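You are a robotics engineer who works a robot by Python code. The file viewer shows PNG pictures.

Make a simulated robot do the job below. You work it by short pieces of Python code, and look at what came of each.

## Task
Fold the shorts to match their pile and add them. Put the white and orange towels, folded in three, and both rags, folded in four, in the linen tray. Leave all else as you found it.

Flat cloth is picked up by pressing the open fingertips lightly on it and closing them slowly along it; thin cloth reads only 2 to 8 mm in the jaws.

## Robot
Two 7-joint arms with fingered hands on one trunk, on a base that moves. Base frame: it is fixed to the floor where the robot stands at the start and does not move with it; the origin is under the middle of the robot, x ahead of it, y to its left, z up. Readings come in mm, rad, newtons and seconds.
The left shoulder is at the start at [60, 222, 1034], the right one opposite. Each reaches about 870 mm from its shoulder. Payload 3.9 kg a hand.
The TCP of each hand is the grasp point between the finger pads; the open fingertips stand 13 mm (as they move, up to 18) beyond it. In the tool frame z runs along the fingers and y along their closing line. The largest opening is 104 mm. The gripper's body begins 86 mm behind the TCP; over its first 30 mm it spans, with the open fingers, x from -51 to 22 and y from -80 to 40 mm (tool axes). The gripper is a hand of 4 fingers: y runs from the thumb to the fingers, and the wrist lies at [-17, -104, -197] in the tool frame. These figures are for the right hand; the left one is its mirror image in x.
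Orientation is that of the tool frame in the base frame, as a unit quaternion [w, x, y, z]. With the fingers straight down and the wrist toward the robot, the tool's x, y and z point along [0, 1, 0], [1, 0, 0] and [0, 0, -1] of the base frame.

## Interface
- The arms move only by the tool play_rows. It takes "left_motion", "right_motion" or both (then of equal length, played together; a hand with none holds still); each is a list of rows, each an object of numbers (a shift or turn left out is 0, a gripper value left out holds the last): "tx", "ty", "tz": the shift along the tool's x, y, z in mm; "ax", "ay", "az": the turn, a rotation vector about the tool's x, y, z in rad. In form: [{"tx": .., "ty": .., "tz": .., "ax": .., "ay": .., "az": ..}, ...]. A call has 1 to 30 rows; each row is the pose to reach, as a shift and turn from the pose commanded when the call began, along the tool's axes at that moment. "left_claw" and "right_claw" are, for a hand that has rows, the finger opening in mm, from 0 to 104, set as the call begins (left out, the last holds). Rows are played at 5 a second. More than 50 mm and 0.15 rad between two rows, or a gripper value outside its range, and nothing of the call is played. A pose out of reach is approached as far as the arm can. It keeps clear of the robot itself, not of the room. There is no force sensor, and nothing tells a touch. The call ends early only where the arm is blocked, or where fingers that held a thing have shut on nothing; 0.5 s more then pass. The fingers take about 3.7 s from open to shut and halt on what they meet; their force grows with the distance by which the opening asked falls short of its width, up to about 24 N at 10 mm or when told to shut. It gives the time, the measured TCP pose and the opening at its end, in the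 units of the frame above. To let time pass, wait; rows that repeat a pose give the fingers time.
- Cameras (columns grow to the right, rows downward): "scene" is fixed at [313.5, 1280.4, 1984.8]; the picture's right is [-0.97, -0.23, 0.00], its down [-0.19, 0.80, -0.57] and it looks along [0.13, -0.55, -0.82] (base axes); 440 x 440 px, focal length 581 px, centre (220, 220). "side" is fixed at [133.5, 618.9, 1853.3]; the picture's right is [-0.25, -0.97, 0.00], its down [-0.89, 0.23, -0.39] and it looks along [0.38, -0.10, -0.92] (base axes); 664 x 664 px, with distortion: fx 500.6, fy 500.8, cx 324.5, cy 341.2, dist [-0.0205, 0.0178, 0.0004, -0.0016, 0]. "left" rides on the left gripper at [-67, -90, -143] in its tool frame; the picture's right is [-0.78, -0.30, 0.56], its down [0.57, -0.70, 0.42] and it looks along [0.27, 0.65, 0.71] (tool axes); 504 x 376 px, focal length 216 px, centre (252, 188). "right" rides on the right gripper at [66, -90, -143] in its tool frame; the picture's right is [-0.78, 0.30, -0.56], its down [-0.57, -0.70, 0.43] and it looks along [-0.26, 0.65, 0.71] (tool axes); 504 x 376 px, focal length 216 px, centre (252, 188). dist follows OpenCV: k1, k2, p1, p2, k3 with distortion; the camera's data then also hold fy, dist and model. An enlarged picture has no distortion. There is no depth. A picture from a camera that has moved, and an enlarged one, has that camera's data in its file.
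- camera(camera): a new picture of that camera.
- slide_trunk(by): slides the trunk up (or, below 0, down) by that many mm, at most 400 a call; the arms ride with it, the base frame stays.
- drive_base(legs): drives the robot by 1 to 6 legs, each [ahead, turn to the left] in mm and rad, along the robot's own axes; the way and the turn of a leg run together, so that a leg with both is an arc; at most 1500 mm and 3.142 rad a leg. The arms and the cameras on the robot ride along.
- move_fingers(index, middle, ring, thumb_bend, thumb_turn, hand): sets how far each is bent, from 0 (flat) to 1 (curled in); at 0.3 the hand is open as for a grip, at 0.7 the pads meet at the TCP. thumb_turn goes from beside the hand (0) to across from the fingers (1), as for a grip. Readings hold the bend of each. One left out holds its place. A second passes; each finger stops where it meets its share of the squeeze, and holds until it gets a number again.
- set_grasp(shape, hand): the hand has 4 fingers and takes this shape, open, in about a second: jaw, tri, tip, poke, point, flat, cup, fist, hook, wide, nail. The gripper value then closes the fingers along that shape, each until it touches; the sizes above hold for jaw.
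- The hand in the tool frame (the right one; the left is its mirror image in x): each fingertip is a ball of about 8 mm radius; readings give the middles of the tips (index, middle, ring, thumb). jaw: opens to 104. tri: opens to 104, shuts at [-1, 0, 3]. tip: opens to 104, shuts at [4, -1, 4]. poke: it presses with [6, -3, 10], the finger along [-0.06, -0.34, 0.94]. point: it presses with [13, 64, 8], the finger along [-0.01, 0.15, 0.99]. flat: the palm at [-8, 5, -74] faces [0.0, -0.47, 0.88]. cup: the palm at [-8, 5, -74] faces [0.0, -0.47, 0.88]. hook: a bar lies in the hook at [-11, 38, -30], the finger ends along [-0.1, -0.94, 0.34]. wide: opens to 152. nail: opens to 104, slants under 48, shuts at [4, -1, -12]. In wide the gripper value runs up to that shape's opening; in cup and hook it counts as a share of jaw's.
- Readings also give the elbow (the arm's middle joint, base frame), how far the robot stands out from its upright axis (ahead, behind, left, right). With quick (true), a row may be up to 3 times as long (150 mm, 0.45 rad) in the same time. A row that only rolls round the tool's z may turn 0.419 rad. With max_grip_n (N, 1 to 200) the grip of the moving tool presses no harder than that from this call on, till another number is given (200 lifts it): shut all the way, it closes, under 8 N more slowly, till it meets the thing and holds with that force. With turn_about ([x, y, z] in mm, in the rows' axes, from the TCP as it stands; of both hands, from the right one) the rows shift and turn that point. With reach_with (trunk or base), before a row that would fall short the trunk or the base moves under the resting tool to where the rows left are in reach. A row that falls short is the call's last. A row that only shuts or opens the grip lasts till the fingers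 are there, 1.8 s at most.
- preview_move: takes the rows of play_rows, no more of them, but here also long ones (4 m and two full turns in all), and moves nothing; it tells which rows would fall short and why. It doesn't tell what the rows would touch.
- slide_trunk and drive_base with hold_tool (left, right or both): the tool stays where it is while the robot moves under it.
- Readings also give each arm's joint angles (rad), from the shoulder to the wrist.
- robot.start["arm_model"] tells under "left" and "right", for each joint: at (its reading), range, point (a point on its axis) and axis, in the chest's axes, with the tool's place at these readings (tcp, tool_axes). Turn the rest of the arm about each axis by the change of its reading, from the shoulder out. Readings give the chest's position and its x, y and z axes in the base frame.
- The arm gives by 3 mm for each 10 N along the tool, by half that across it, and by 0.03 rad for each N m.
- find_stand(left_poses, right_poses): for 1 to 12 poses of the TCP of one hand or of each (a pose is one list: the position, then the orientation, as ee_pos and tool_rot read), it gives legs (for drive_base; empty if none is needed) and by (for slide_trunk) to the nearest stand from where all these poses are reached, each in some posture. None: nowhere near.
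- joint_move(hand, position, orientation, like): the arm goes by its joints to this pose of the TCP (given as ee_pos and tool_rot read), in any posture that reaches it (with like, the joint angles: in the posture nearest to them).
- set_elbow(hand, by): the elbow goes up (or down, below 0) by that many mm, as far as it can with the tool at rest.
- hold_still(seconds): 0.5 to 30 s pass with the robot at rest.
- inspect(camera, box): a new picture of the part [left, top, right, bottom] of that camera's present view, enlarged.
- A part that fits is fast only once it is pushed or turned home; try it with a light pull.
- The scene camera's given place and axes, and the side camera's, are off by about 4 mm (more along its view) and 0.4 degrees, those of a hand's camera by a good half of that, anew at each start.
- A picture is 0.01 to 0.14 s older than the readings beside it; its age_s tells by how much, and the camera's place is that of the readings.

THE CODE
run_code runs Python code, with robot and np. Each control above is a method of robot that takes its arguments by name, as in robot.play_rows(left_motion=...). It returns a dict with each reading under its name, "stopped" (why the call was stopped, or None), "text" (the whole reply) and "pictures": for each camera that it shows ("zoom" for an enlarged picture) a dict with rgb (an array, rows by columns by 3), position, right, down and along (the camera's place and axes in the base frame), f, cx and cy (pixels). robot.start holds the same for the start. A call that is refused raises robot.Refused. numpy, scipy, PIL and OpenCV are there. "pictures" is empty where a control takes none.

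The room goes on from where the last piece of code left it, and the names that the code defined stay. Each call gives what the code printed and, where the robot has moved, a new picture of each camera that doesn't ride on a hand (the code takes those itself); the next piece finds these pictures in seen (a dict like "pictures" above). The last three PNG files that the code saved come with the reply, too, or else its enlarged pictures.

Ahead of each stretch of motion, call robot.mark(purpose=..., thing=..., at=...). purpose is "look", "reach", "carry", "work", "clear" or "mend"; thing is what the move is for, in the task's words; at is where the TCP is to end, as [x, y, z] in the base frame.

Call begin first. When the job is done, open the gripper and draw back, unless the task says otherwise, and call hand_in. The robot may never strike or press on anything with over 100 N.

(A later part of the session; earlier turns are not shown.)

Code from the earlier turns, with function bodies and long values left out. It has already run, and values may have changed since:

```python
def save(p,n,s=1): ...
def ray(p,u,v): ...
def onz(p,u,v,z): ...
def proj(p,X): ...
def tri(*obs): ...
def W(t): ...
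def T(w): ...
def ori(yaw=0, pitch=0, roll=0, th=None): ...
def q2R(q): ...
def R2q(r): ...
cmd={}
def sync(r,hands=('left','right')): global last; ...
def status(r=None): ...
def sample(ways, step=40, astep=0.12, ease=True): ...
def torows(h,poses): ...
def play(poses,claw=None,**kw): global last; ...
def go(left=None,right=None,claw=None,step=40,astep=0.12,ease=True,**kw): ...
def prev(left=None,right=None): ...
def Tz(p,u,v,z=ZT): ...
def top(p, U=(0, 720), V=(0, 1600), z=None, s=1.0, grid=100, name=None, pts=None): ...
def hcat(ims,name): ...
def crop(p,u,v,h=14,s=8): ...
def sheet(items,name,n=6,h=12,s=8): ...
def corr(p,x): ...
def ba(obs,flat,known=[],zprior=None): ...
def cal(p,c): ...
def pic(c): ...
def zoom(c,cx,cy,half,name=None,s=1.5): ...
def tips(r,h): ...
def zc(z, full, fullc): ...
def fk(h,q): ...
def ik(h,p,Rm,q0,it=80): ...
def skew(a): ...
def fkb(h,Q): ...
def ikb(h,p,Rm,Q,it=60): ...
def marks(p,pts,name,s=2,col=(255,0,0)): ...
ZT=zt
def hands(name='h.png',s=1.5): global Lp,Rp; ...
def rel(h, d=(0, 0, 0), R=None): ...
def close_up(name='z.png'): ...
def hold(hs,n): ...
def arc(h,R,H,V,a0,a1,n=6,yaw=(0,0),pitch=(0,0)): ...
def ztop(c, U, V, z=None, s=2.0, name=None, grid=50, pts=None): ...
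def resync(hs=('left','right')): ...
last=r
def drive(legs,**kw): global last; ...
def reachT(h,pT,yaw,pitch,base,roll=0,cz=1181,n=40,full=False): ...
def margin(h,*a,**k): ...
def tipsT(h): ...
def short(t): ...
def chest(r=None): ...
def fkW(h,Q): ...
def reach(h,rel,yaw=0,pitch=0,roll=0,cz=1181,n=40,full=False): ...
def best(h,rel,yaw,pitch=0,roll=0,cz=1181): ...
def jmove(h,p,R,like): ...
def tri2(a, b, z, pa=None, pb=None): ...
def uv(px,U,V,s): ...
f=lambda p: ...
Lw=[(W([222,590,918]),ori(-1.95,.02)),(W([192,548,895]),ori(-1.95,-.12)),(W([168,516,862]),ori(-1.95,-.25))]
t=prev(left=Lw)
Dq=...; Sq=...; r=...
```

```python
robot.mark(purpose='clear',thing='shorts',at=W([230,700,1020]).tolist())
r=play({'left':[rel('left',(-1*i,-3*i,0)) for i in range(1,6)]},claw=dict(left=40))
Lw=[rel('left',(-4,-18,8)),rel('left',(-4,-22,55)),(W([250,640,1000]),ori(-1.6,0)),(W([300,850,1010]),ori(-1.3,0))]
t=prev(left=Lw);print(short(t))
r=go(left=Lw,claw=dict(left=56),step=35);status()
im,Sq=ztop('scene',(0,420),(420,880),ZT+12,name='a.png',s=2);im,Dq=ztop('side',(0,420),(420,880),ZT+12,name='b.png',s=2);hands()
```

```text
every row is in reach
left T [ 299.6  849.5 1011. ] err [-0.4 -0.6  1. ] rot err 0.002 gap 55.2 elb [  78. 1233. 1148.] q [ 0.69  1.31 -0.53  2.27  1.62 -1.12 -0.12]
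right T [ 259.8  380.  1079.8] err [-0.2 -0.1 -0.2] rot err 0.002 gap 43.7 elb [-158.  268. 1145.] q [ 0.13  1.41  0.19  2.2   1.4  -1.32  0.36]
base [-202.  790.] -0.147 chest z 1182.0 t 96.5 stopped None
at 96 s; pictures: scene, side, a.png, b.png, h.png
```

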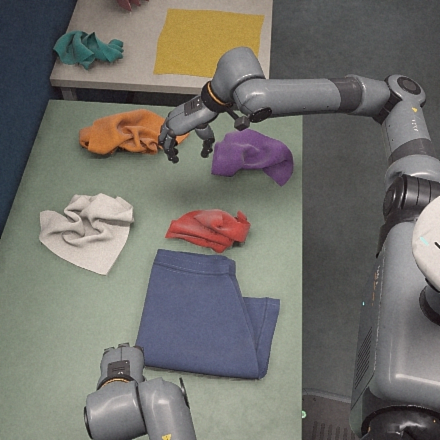

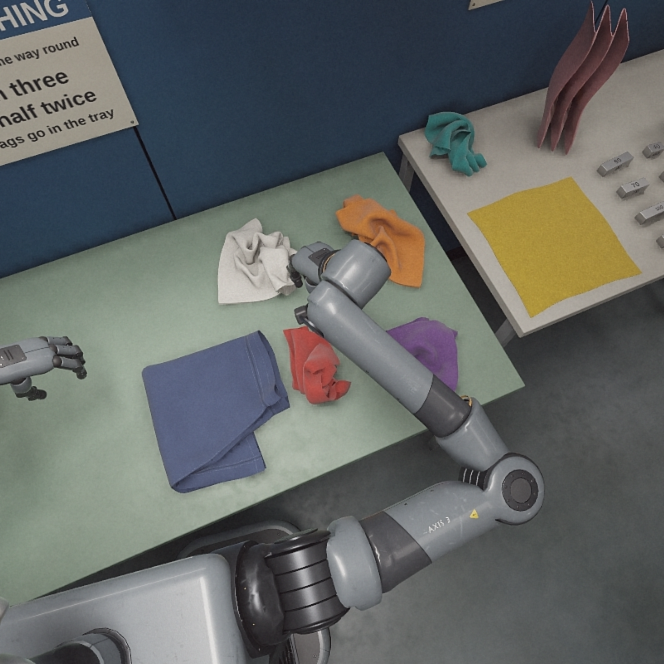

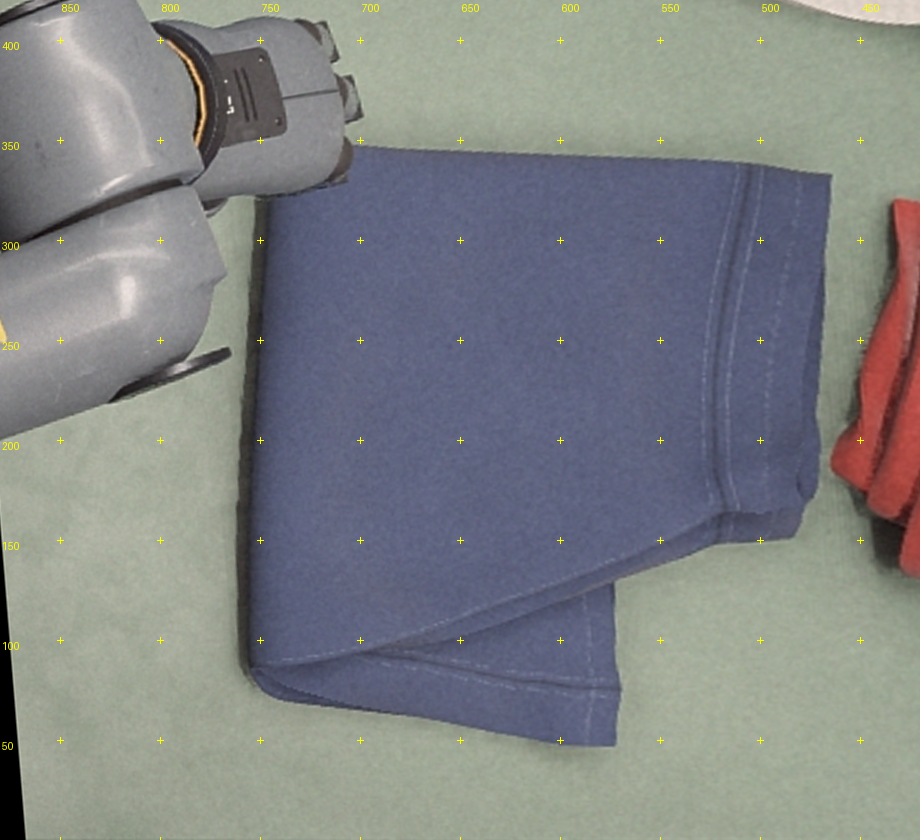

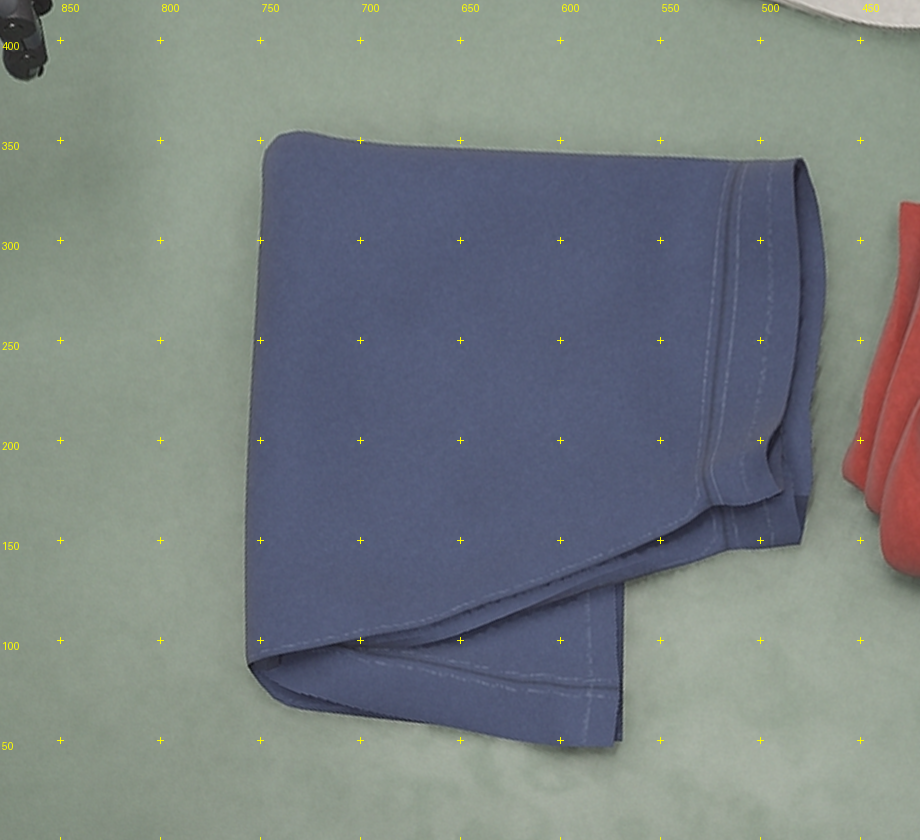

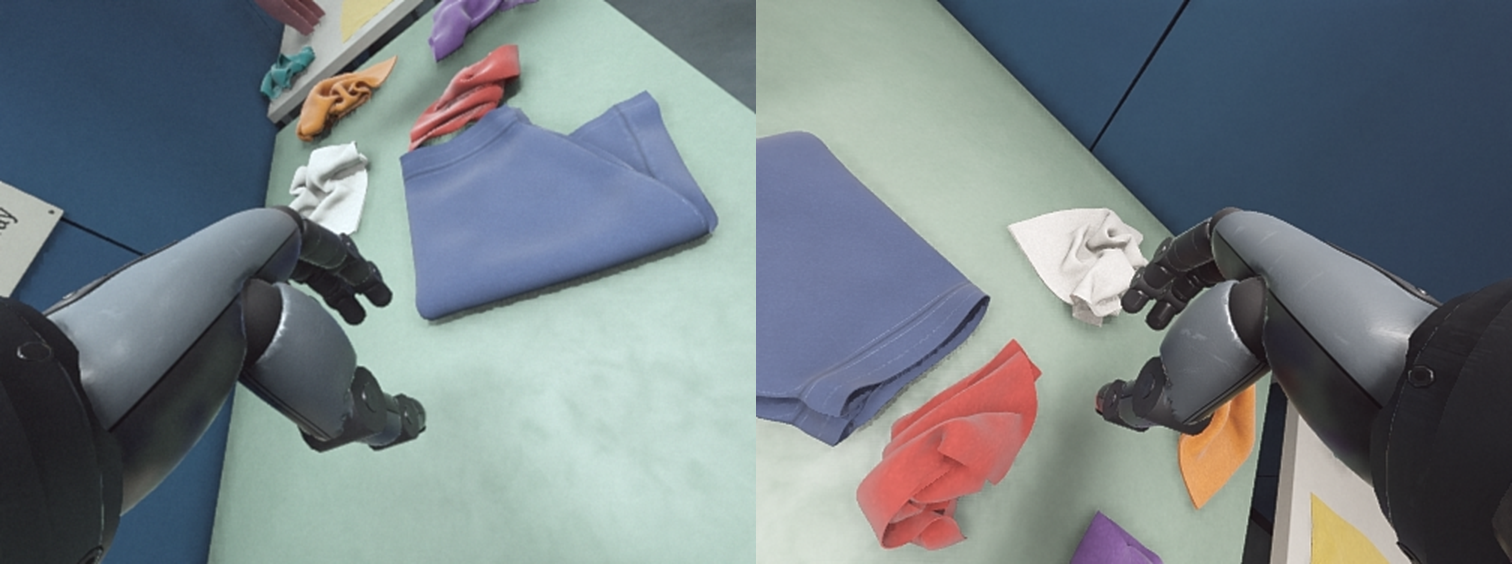

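```python
def bestT(h,pT,yaw,pitch,base,roll=0,cz=1181):
    d=np.array(pT[:2],float)-base[:2];c,s=np.cos(base[2]),np.sin(base[2])
    b=best(h,[c*d[0]+s*d[1],-s*d[0]+c*d[1],pT[2]],yaw-base[2],pitch,roll,cz)
    if b is None:return None
    e=b[1];return b[0],np.array([base[0]+c*e[0]-s*e[1],base[1]+s*e[0]+c*e[1],e[2]]).round()
for base in([-300,1010,-.6],[-300,1060,-.7],[-330,1030,-.6]):
    base=np.array(base,float);print(base)
    for z,p in((838,.2),(1150,.2)):
        print(' L',bestT('left',[305,735,z],-1.75,p,base));print(' R',bestT('right',[125,740,z],-1.4,p,base))
for base in([-370,1050,.45],[-400,1100,.35]):
    base=np.array(base,float);print(base)
    for u,z,p in((270,1130,.2),(140,990,.3),(20,870,.5)):
        print(' L',bestT('left',[u,1440,z],-.14,p,base));print(' R',bestT('right',[u,1260,z],.2,p,base))
```

```text
[-3.00e+02  1.01e+03 -6.00e-01]
 L (array([ 0.74,  0.73, -0.7 ,  1.41,  1.53, -0.93, -0.73]), array([ 145., 1159., 1040.]))
 R (array([ 1.25,  0.35, -1.64,  1.75,  0.71, -1.96,  2.51]), array([-130.,  614., 1100.]))
 L (array([ 1.16,  0.89, -0.52,  1.52,  1.69, -1.34, -0.37]), array([ 186., 1144., 1165.]))
 R (array([ 2.08,  0.64, -1.5 ,  1.94,  1.53, -1.96,  2.39]), array([-159.,  624., 1364.]))
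[-3.00e+02  1.06e+03 -7.00e-01]
 L (array([ 0.73,  0.74, -0.67,  1.38,  1.5 , -0.9 , -0.68]), array([ 158., 1167., 1040.]))
 R (array([ 0.65,  0.08, -1.1 ,  1.5 , -0.21, -1.94,  1.78]), array([-229.,  739.,  957.]))
 L (array([ 1.15,  0.91, -0.51,  1.49,  1.64, -1.32, -0.34]), array([ 198., 1150., 1166.]))
 R (array([ 1.97,  0.61, -1.44,  1.87,  1.36, -1.96,  2.24]), array([-188.,  652., 1335.]))
[-3.30e+02  1.03e+03 -6.00e-01]
 L (array([ 0.82,  0.6 , -0.64,  1.18,  1.53, -1.  , -0.85]), array([ 115., 1135., 1042.]))
 R (array([ 1.12,  0.3 , -1.5 ,  1.6 ,  0.52, -1.95,  2.31]), array([-171.,  644., 1064.]))
 L (array([ 1.24,  0.79, -0.52,  1.31,  1.64, -1.38, -0.47]), array([ 155., 1127., 1172.]))
 R (array([ 2.01,  0.61, -1.5 ,  1.82,  1.43, -1.96,  2.29]), array([-178.,  641., 1345.]))
[-3.70e+02  1.05e+03  4.50e-01]
 L (array([ 1.27,  0.71, -0.72,  1.37,  1.15, -1.14,  0.22]), array([-192., 1502., 1166.]))
 R (array([ 1.13,  0.59, -0.71,  1.74,  0.45, -1.77,  1.13]), array([  84.,  924., 1116.]))
 L (array([ 0.68,  1.09, -0.71,  2.03,  0.89, -0.81,  0.48]), array([-352., 1558., 1094.]))
 R (array([ 0.58,  0.29, -0.83,  2.02, -0.26, -1.82,  1.13]), array([-23., 922., 957.]))
 L (array([-0.02,  1.19, -0.61,  2.14,  0.09, -0.23,  0.86]), array([-501., 1526., 1058.]))
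 R (array([ 0.08,  0.16, -1.13,  1.9 , -0.99, -1.54,  1.31]), array([-169.,  878.,  893.]))
[-4.0e+02  1.1e+03  3.5e-01]
 L (array([ 1.25,  0.75, -0.74,  1.42,  1.08, -1.15,  0.34]), array([-186., 1540., 1164.]))
 R (array([ 1.18,  0.64, -0.76,  1.7 ,  0.55, -1.65,  1.1 ]), array([  43.,  922., 1134.]))
 L (array([ 0.64,  1.08, -0.7 ,  2.07,  0.74, -0.87,  0.63]), array([-337., 1603., 1086.]))
 R (array([ 0.58,  0.34, -0.8 ,  2.04, -0.18, -1.72,  1.07]), array([-62., 924., 961.]))
 L (array([-0.14,  1.02, -0.51,  2.21,  0.07, -0.4 ,  0.75]), array([-501., 1555., 1017.]))
 R (array([ 0.07,  0.26, -1.11,  1.99, -0.92, -1.44,  1.28]), array([-207.,  880.,  897.]))
at 96 s; pictures: none, as the robot has not moved
```

```python
for base in([-270,1090,-.65],[-290,1080,-.6],[-300,1070,-.55]):
    base=np.array(base,float);print(base)
    for z,p in((838,.2),(1150,.2)):
        print(' L',bestT('left',[305,735,z],-1.72,p,base));print(' R',bestT('right',[125,740,z],-1.28,p,base))
```

```text
[-2.70e+02  1.09e+03 -6.50e-01]
 L (array([ 0.81,  0.64, -0.79,  1.37,  1.4 , -0.83, -0.55]), array([ 180., 1183., 1040.]))
 R (array([ 0.44,  0.21, -0.97,  1.72, -0.38, -1.84,  1.56]), array([-249.,  762.,  927.]))
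 L (array([ 1.23,  0.81, -0.61,  1.49,  1.58, -1.26, -0.24]), array([ 221., 1167., 1171.]))
 R (array([ 1.84,  0.86, -1.36,  2.11,  1.25, -1.96,  2.14]), array([-192.,  632., 1315.]))
[-2.90e+02  1.08e+03 -6.00e-01]
 L (array([ 0.86,  0.56, -0.76,  1.24,  1.44, -0.88, -0.66]), array([ 153., 1167., 1042.]))
 R (array([ 0.41,  0.15, -0.91,  1.67, -0.44, -1.83,  1.53]), array([-250.,  769.,  923.]))
 L (array([ 1.29,  0.74, -0.62,  1.37,  1.59, -1.28, -0.32]), array([ 193., 1157., 1177.]))
 R (array([ 1.86,  0.86, -1.39,  2.08,  1.27, -1.95,  2.16]), array([-189.,  629., 1320.]))
[-3.00e+02  1.07e+03 -5.50e-01]
 L (array([ 0.91,  0.49, -0.76,  1.15,  1.47, -0.91, -0.73]), array([ 136., 1156., 1046.]))
 R (array([ 0.43,  0.18, -0.91,  1.68, -0.41, -1.87,  1.58]), array([-245.,  752.,  926.]))
 L (array([ 1.32,  0.66, -0.62,  1.28,  1.59, -1.3 , -0.38]), array([ 174., 1147., 1179.]))
 R (array([ 1.88,  0.88, -1.42,  2.08,  1.3 , -1.96,  2.19]), array([-183.,  623., 1326.]))
at 96 s; pictures: none, as the robot has not moved
```

```python
robot.mark(purpose='reach',thing='shorts',at=W([125,738,840]).tolist())
r=drive([[0,-1.145],[-302,0],[0,.69]]);status()
Lw=[(W([305,760,900]),ori(-1.72,.2)),(W([305,732,838]),ori(-1.72,.2))];Rw=[(W([120,760,900]),ori(-1.28,.2)),(W([125,738,838]),ori(-1.28,.2))]
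print(short(prev(left=Lw,right=Rw)))
```

```text
left T [ 192.   910.8 1011.2] err [-5.3  4.2  1.2] rot err 0.006 gap 55.2 elb [ 163. 1351. 1148.] q [ 0.69  1.3  -0.54  2.27  1.61 -1.13 -0.12]
right T [ -50.8  506.5 1080. ] err [-2.9  3.3  0. ] rot err 0.006 gap 43.7 elb [-474.  591. 1145.] q [ 0.13  1.4   0.19  2.2   1.4  -1.32  0.36]
base [-280. 1075.] -0.608 chest z 1181.9 t 103.6 stopped None
every row is in reach
at 104 s; pictures: scene, side
```

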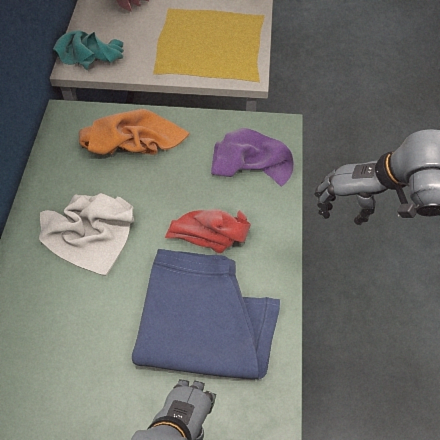

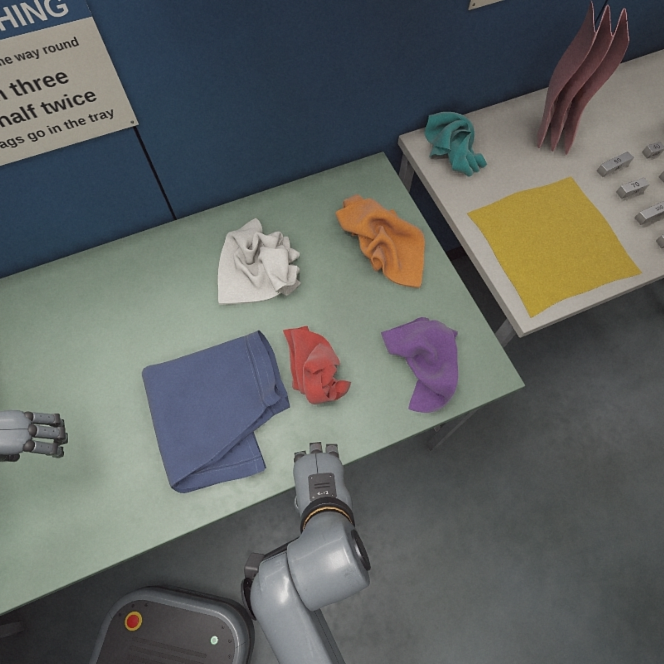

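```python
r=go(left=[(W([305,735,880]),ori(-1.72,.2))],right=[(W([128,742,880]),ori(-1.28,.2))],claw=dict(left=60,right=60));resync()
r=go(left=[(W([306,725,852]),ori(-1.72,.2)),(W([306,724,838]),ori(-1.72,.2))],right=[(W([130,734,852]),ori(-1.28,.2)),(W([130,733,840]),ori(-1.28,.2))],step=12);status()
print(tipsT('left'),tipsT('right'));close_up()
```

```text
left T [305.9 724.1 838.1] err [-0.2  0.1  0.1] rot err 0.004 gap 60.3 elb [ 163. 1162. 1049.] q [ 0.88  0.57 -0.81  1.25  1.47 -0.85 -0.64]
right T [130.5 734.9 842.2] err [0.2 2.  2.2] rot err 0.011 gap 59.1 elb [-199.  645. 1032.] q [ 0.89  0.52 -1.37  1.84  0.24 -1.9   2.08]
base [-280. 1075.] -0.608 chest z 1182.6 t 107.8 stopped None
[[290. 689. 842.]
 [311. 686. 841.]
 [333. 683. 846.]
 [312. 760. 827.]] [[151. 703. 845.]
 [131. 695. 845.]
 [109. 689. 849.]
 [119. 770. 832.]]
at 108 s; pictures: scene, side, z.png
```

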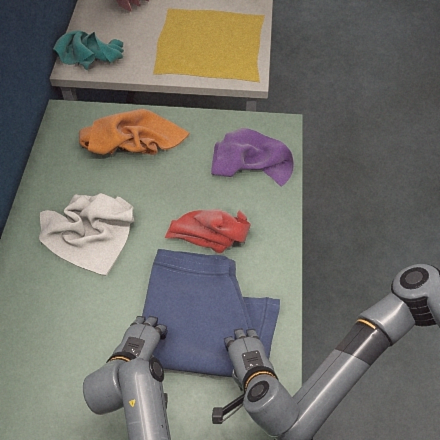

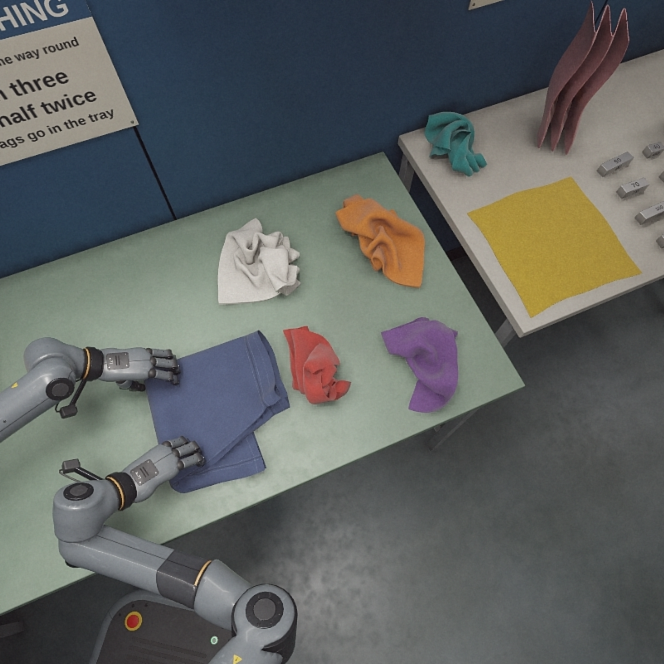

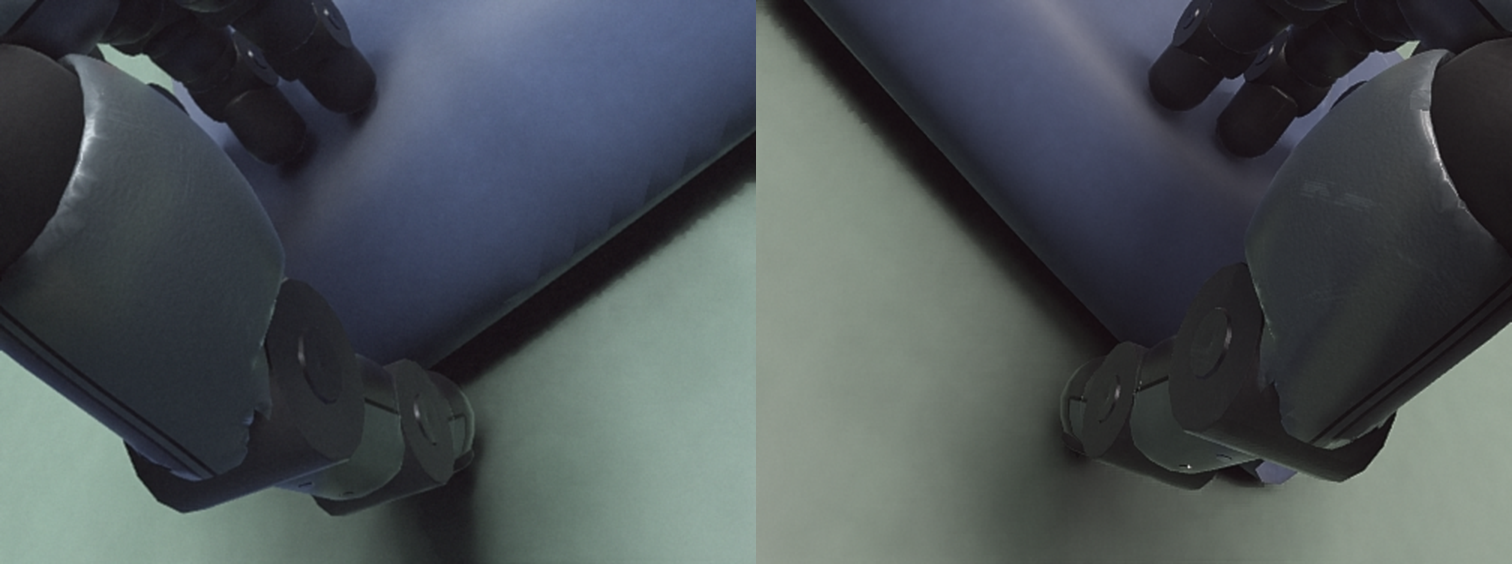

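```python
def scoop(h,yaw,p0,g0,thick=14,dend=30,pmax=.5,extra=4,dz=0,lead=1):
    # fingers stay where they are, the thumb runs along the table under the edge
    d0=g0+16;F=cmd[h][0]+cmd[h][1].apply([0,d0/2,4]);hgt=d0*np.sin(p0);out=[]
    n=int(np.ceil((d0-dend)/5.6))
    for i in range(1,n+1+extra):
        d=max(dend,d0-5.6*(i+lead));p=min(pmax,np.arcsin(min(1,hgt/d)));R=ori(yaw,p)
        Fi=F-[0,0,hgt-d*np.sin(p)]+[0,0,dz]
        out.append((Fi-R.apply([0,d/2,4]),R))
    return out
Ls=scoop('left',-1.72,.2,60,dz=-1.5);Rs=scoop('right',-1.28,.2,60)
print(np.array([T(p) for p,_ in Rs]).round())
t=prev(left=Ls,right=Rs);print(short(t))
if t.startswith('every'):
    r=play({'left':Ls,'right':Rs},claw=dict(left=0,right=0));status();print(tipsT('left'),tipsT('right'));close_up('z0.png')
    robot.mark(purpose='carry',thing='shorts',at=W([20,1260,875]).tolist())
    r=go(left=[rel('left',(0,-15,60))],right=[rel('right',(0,-15,60))],step=18);status();close_up()
    im,Sq=ztop('side',(0,420),(420,880),ZT+12,name='a.png',s=2)
```

```text
[[132. 728. 840.]
 [132. 725. 840.]
 [133. 722. 840.]
 [134. 720. 840.]
 [135. 717. 840.]
 [136. 714. 840.]
 [136. 712. 840.]
 [137. 711. 839.]
 [137. 711. 839.]
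 [137. 711. 839.]
 [137. 711. 839.]
 [137. 711. 839.]
 [137. 711. 839.]]
every row is in reach
left T [302.7 700.8 839. ] err [ 0.2 -0.5  3.3] rot err 0.009 gap 0.7 elb [ 142. 1163. 1016.] q [ 0.76  0.49 -0.62  1.18  1.69 -0.74 -1.  ]
right T [137.5 713.6 843.1] err [0.5 2.7 3.9] rot err 0.010 gap 0.0 elb [-183.  654. 1036.] q [ 0.95  0.48 -1.55  1.72  0.04 -1.97  2.15]
base [-280. 1075.] -0.61 chest z 1182.6 t 111.0 stopped None
[[295. 693. 838.]
 [313. 692. 837.]
 [332. 694. 839.]
 [304. 714. 828.]] [[146. 709. 841.]
 [129. 704. 841.]
 [109. 702. 844.]
 [135. 726. 833.]]
left T [302.8 685.8 895. ] err [ 0.3 -0.4 -0.7] rot err 0.004 gap 0.0 elb [ 158. 1165. 1038.] q [ 0.83  0.55 -0.67  1.28  1.66 -0.73 -0.82]
right T [136.9 696.6 897.8] err [ 0.2  0.6 -1.4] rot err 0.006 gap 0.0 elb [-169.  625. 1099.] q [ 1.16  0.59 -1.61  1.88  0.26 -2.01  2.22]
base [-280. 1075.] -0.608 chest z 1181.9 t 112.9 stopped None
at 113 s; pictures: scene, side, z0.png, z.png, a.png
```

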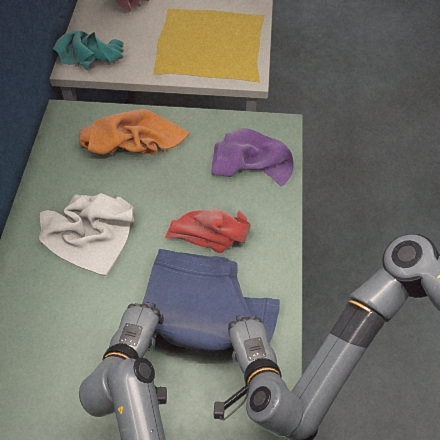

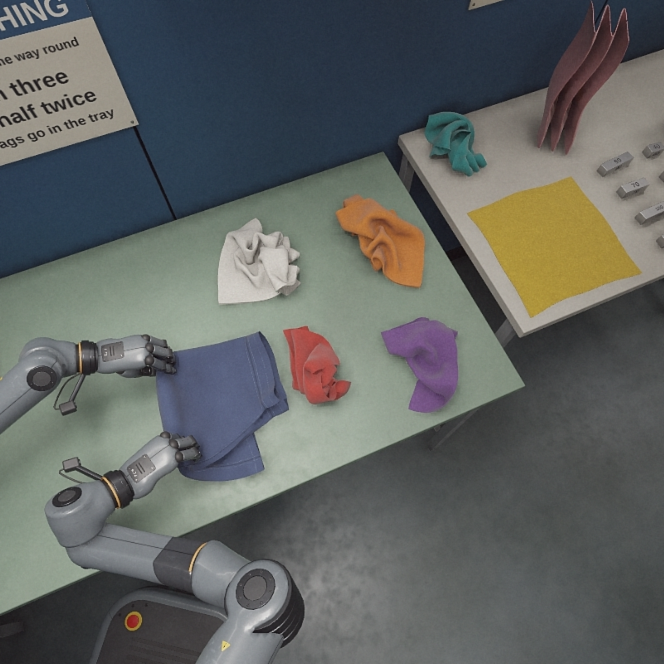

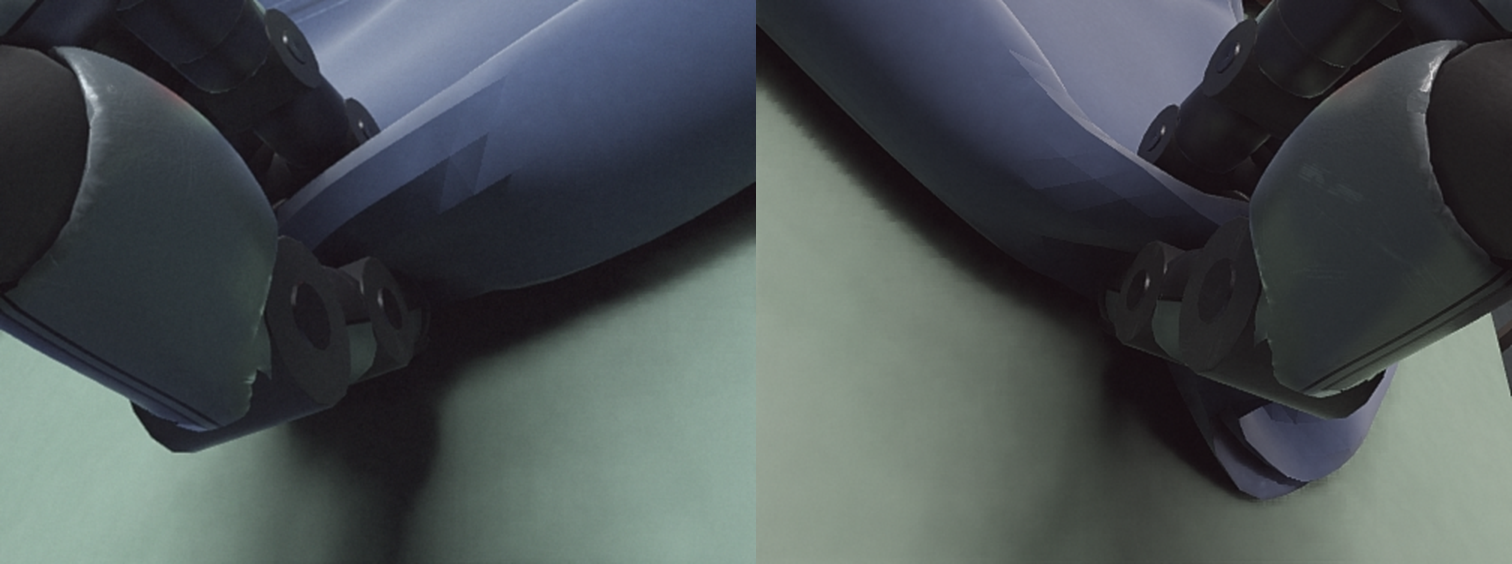

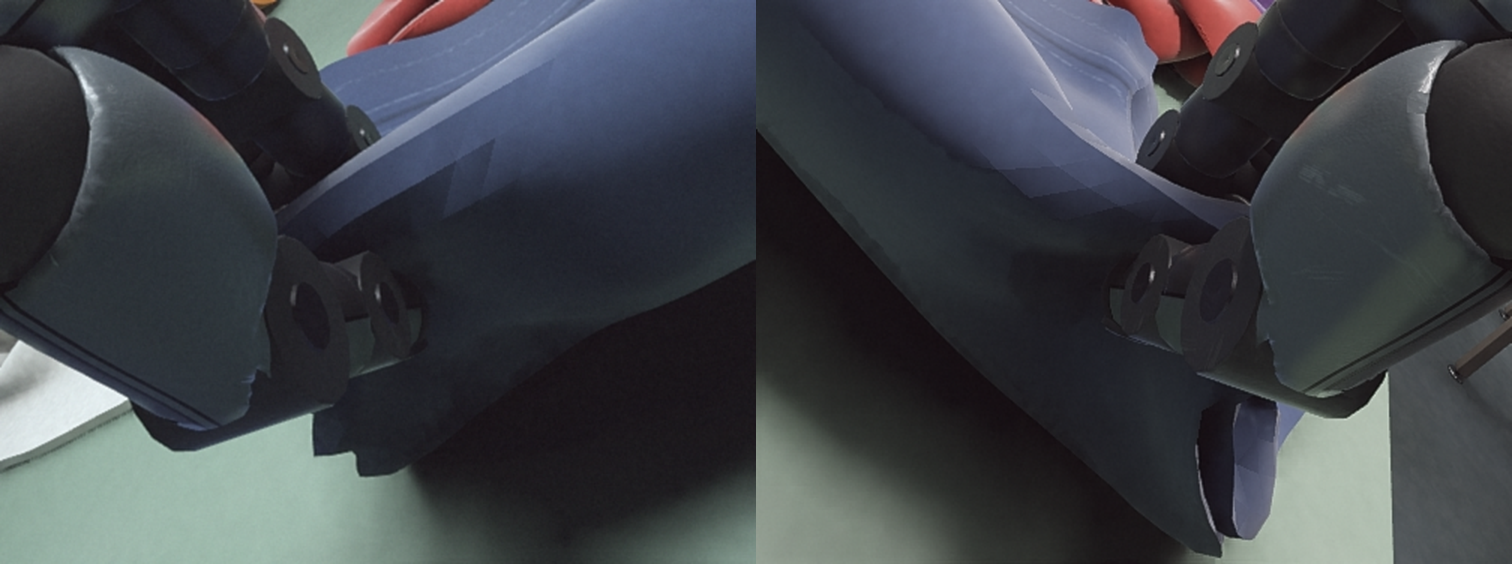

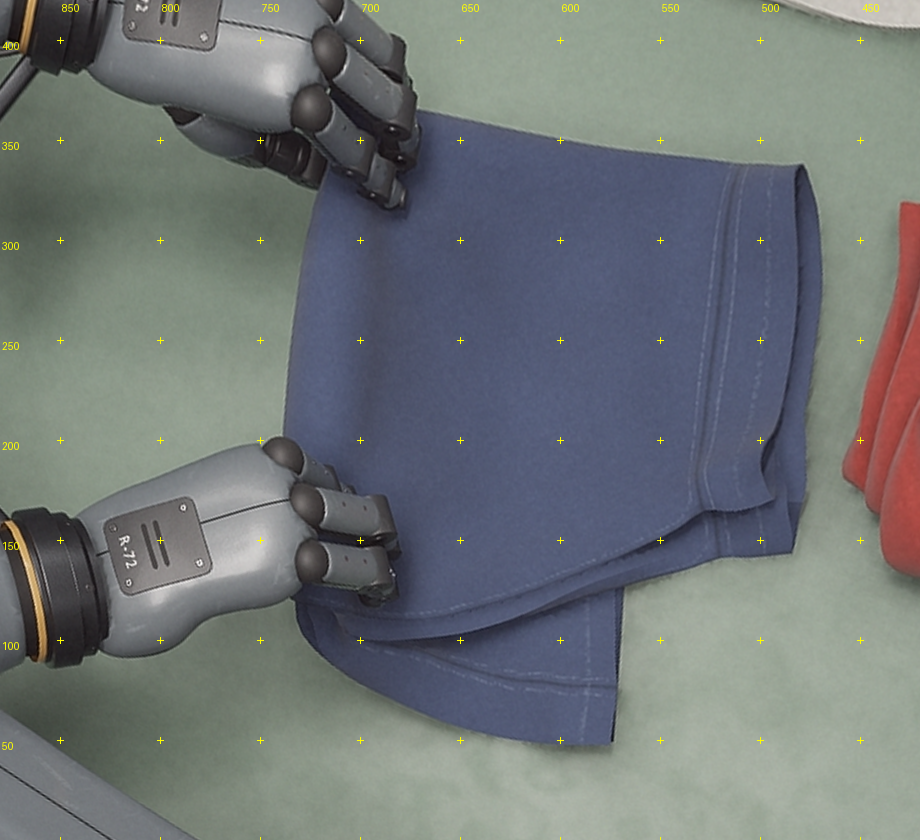

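```python
def thick(h):
    t=np.array(last[h+'_fingertips']);return (np.linalg.norm(t[:2]-t[3],axis=1)-[18.4,20.3]).round(1)
print(thick('left'),thick('right'),last['left_fingertips'],last['right_fingertips'])
hands();zoom('scene',240,335,45,'a.png',2);zoom('right',265,290,50,'b.png',2)
```

```text
[5.1 3.5] [2.8 2.6] [[-6.9, 5.7, 5.6], [11.7, 3.6, 4.7], [28.9, 1.2, 1.7], [-0.5, -16.8, 3.1]] [[7.0, 3.9, 5.3], [-10.7, 3.6, 5.3], [-30.1, 2.7, 0.5], [0.6, -16.2, 3.0]]
at 113 s; pictures: h.png, a.png, b.png
```

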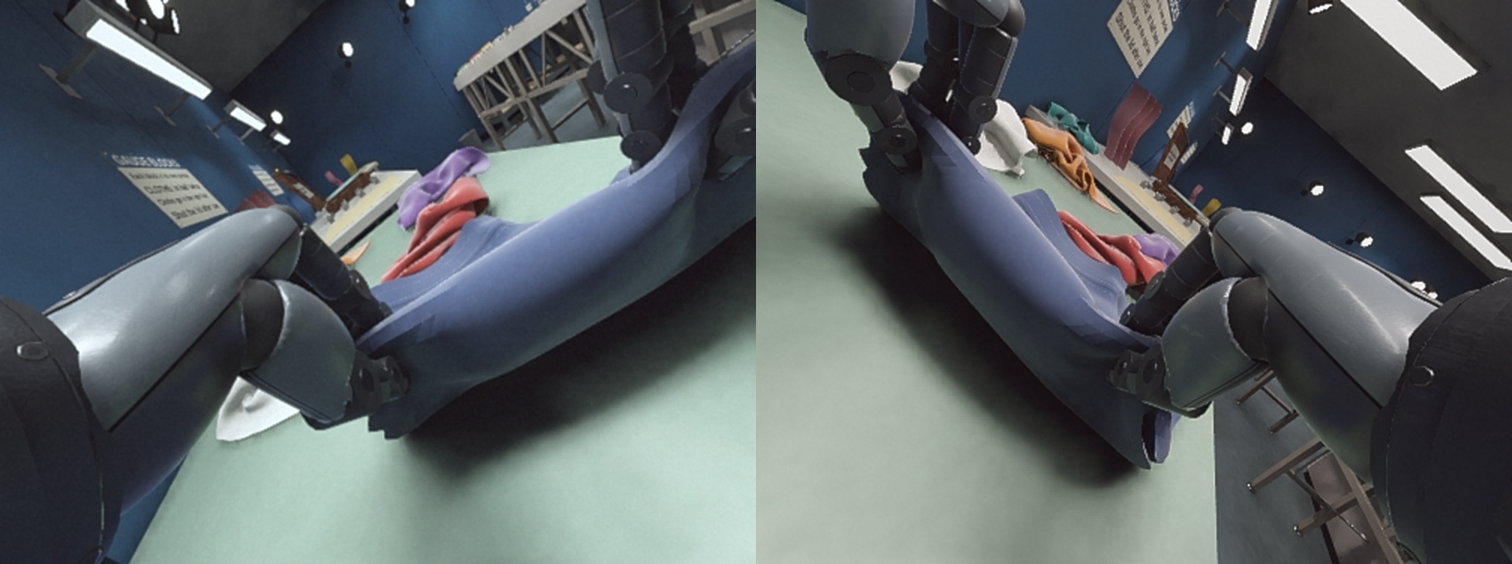

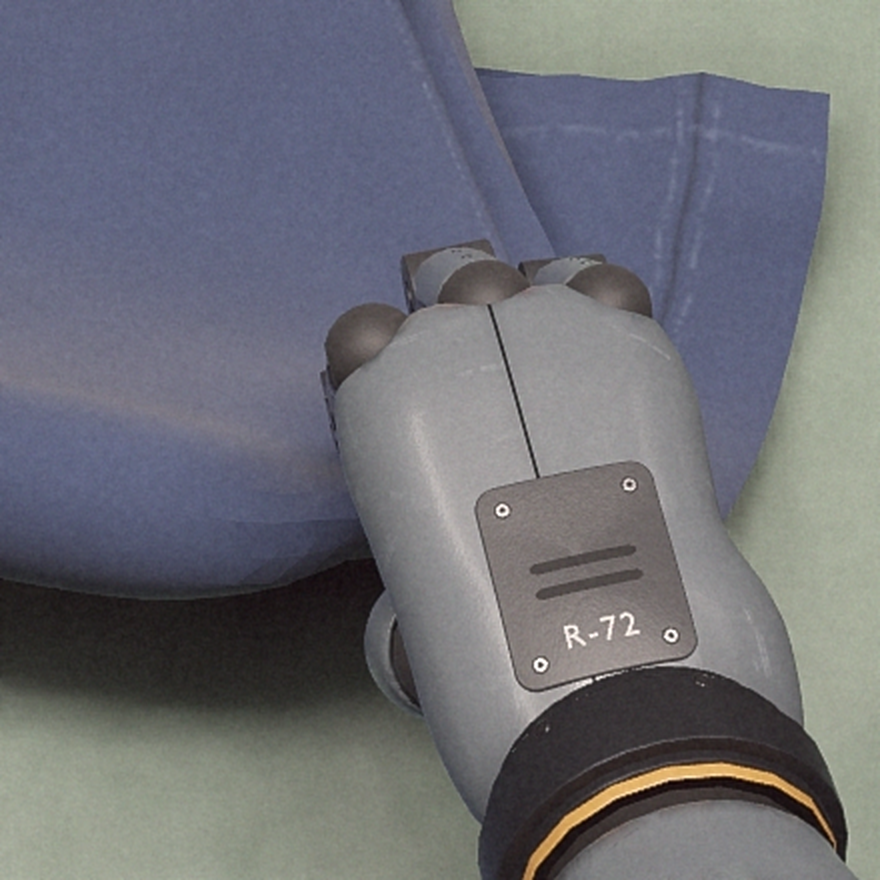

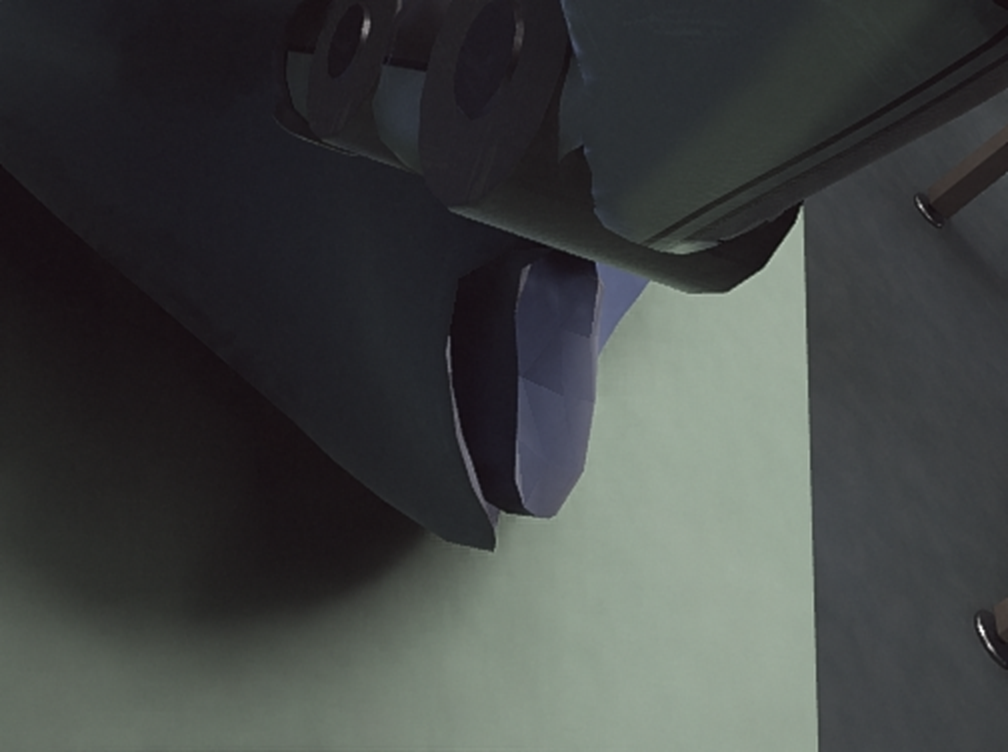

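```python
def pair(c,ang,z,sep=166.,yl=-.15,yr=.29,pitch=.4,dzr=2):
    # c: middle of the hands (U,V); ang: the way the pair faces
    l=np.array([-np.sin(ang),np.cos(ang)])*sep/2
    return (W([c[0]+l[0],c[1]+l[1],z]),ori(ang+yl,pitch)),(W([c[0]-l[0],c[1]-l[1],z+dzr]),ori(ang+yr,pitch))
a0=-np.pi/2-0.063
ws=[pair((220,675),a0+.05,960,yl=-.087,yr=.35,pitch=.38),pair((220,665),a0+.2,1030,yl=-.087,yr=.35,pitch=.25)]
w2=[pair((215,690),a0+.5,1150,yl=-.087,yr=.35,pitch=.1)]
t=prev(left=[w[0] for w in ws+w2],right=[w[1] for w in ws+w2]);print(short(t))
if t.startswith('every'):
    r=go(left=[w[0] for w in ws],right=[w[1] for w in ws],step=25);status();hands();print(thick('left'),thick('right'))
    zoom('side',230,400,90,'a.png',1.3)
```

```text
every row is in reach
left T [ 302.9  676.4 1028.9] err [ 0.7  0.2 -1.1] rot err 0.006 gap 0.0 elb [ 191. 1150. 1120.] q [ 1.12  0.67 -0.81  1.46  1.29 -0.93 -0.06]
right T [ 138.5  654.1 1031. ] err [ 0.7  0.5 -1. ] rot err 0.004 gap 0.0 elb [-230.  574. 1180.] q [ 1.28  0.95 -1.28  2.13  0.61 -1.78  1.85]
base [-280. 1075.] -0.608 chest z 1182.0 t 115.2 stopped None
[5.5 2.7] [3.3 2.4]
at 117 s; pictures: scene, side, h.png, a.png
```

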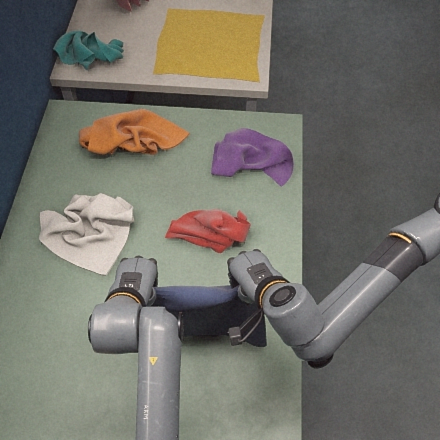

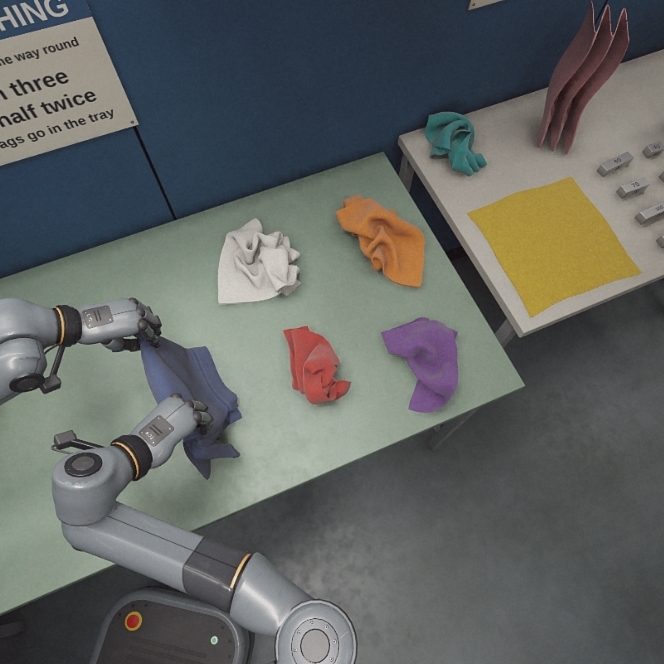

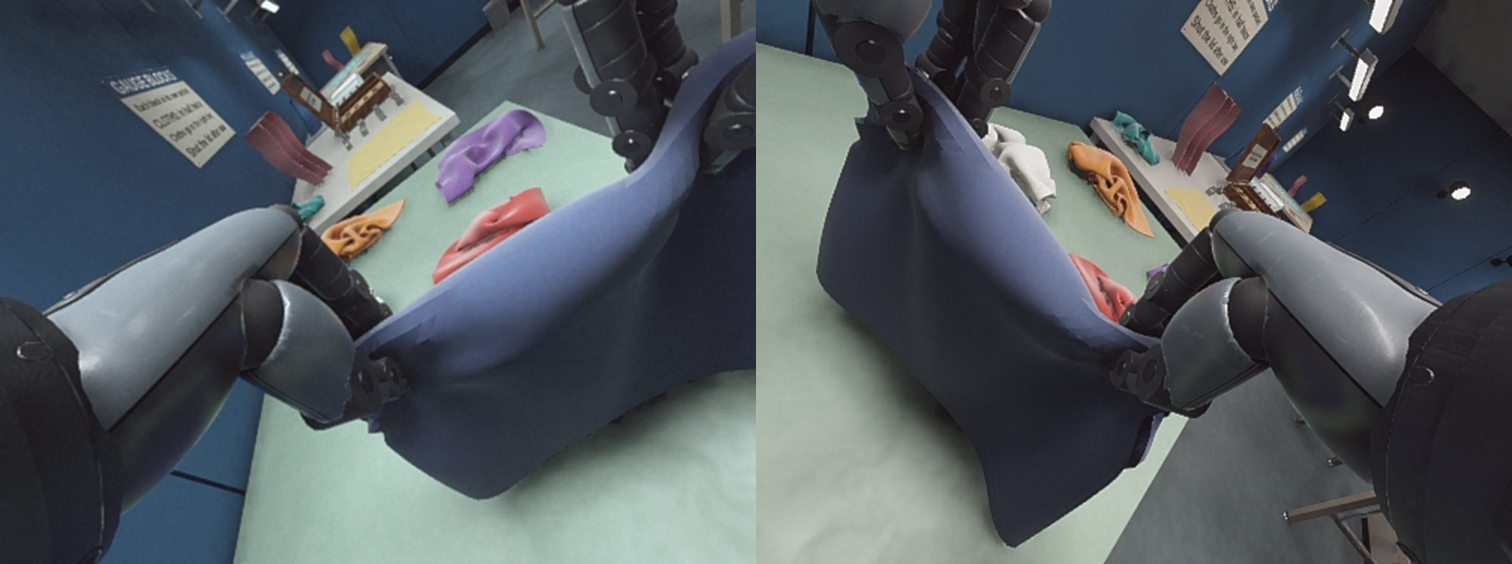

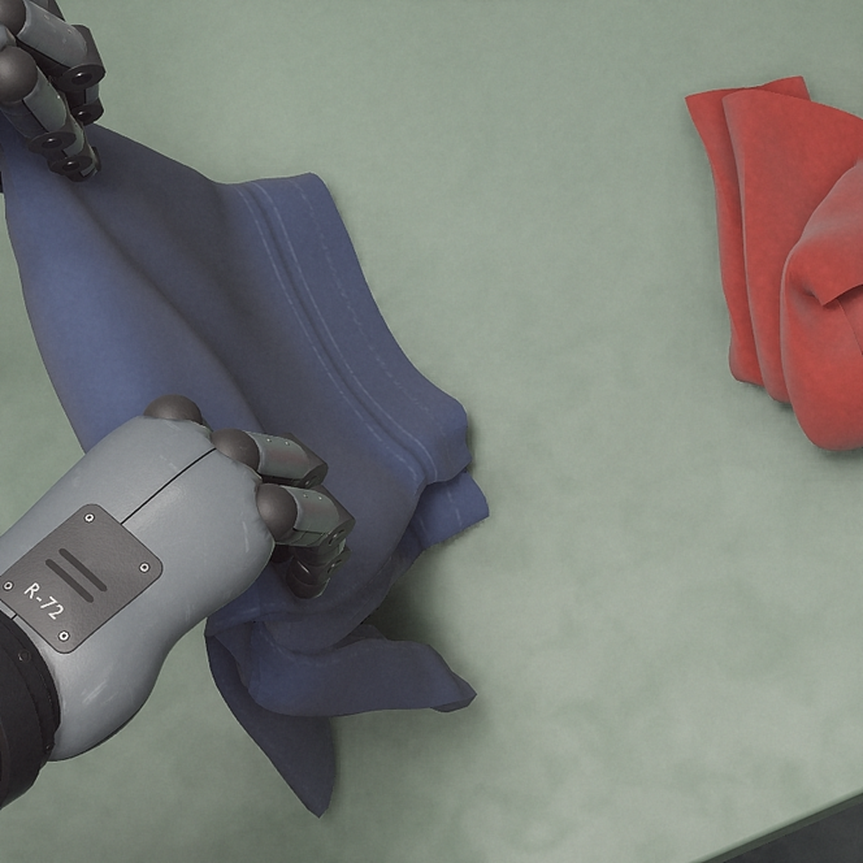

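```python
r=go(left=[w[0] for w in w2],right=[w[1] for w in w2],step=25);status();hands();print(thick('left'),thick('right'))
zoom('side',170,390,100,'a.png',1.3);zoom('scene',205,290,80,'b.png',2)
```

```text
left T [ 291.   725.  1149.5] err [ 0.8 -0.  -0.5] rot err 0.007 gap 0.0 elb [ 202. 1162. 1187.] q [ 1.31  0.8  -0.78  1.63  1.22 -1.28  0.41]
right T [ 140.7  654.8 1151. ] err [ 0.9  0.1 -1. ] rot err 0.004 gap 0.0 elb [-254.  567. 1232.] q [ 1.4   1.08 -0.99  2.09  1.03 -1.65  1.42]
base [-280. 1075.] -0.608 chest z 1182.6 t 119.4 stopped None
[5.1 2.1] [1.3 2.4]
at 122 s; pictures: scene, side, h.png, a.png, b.png
```

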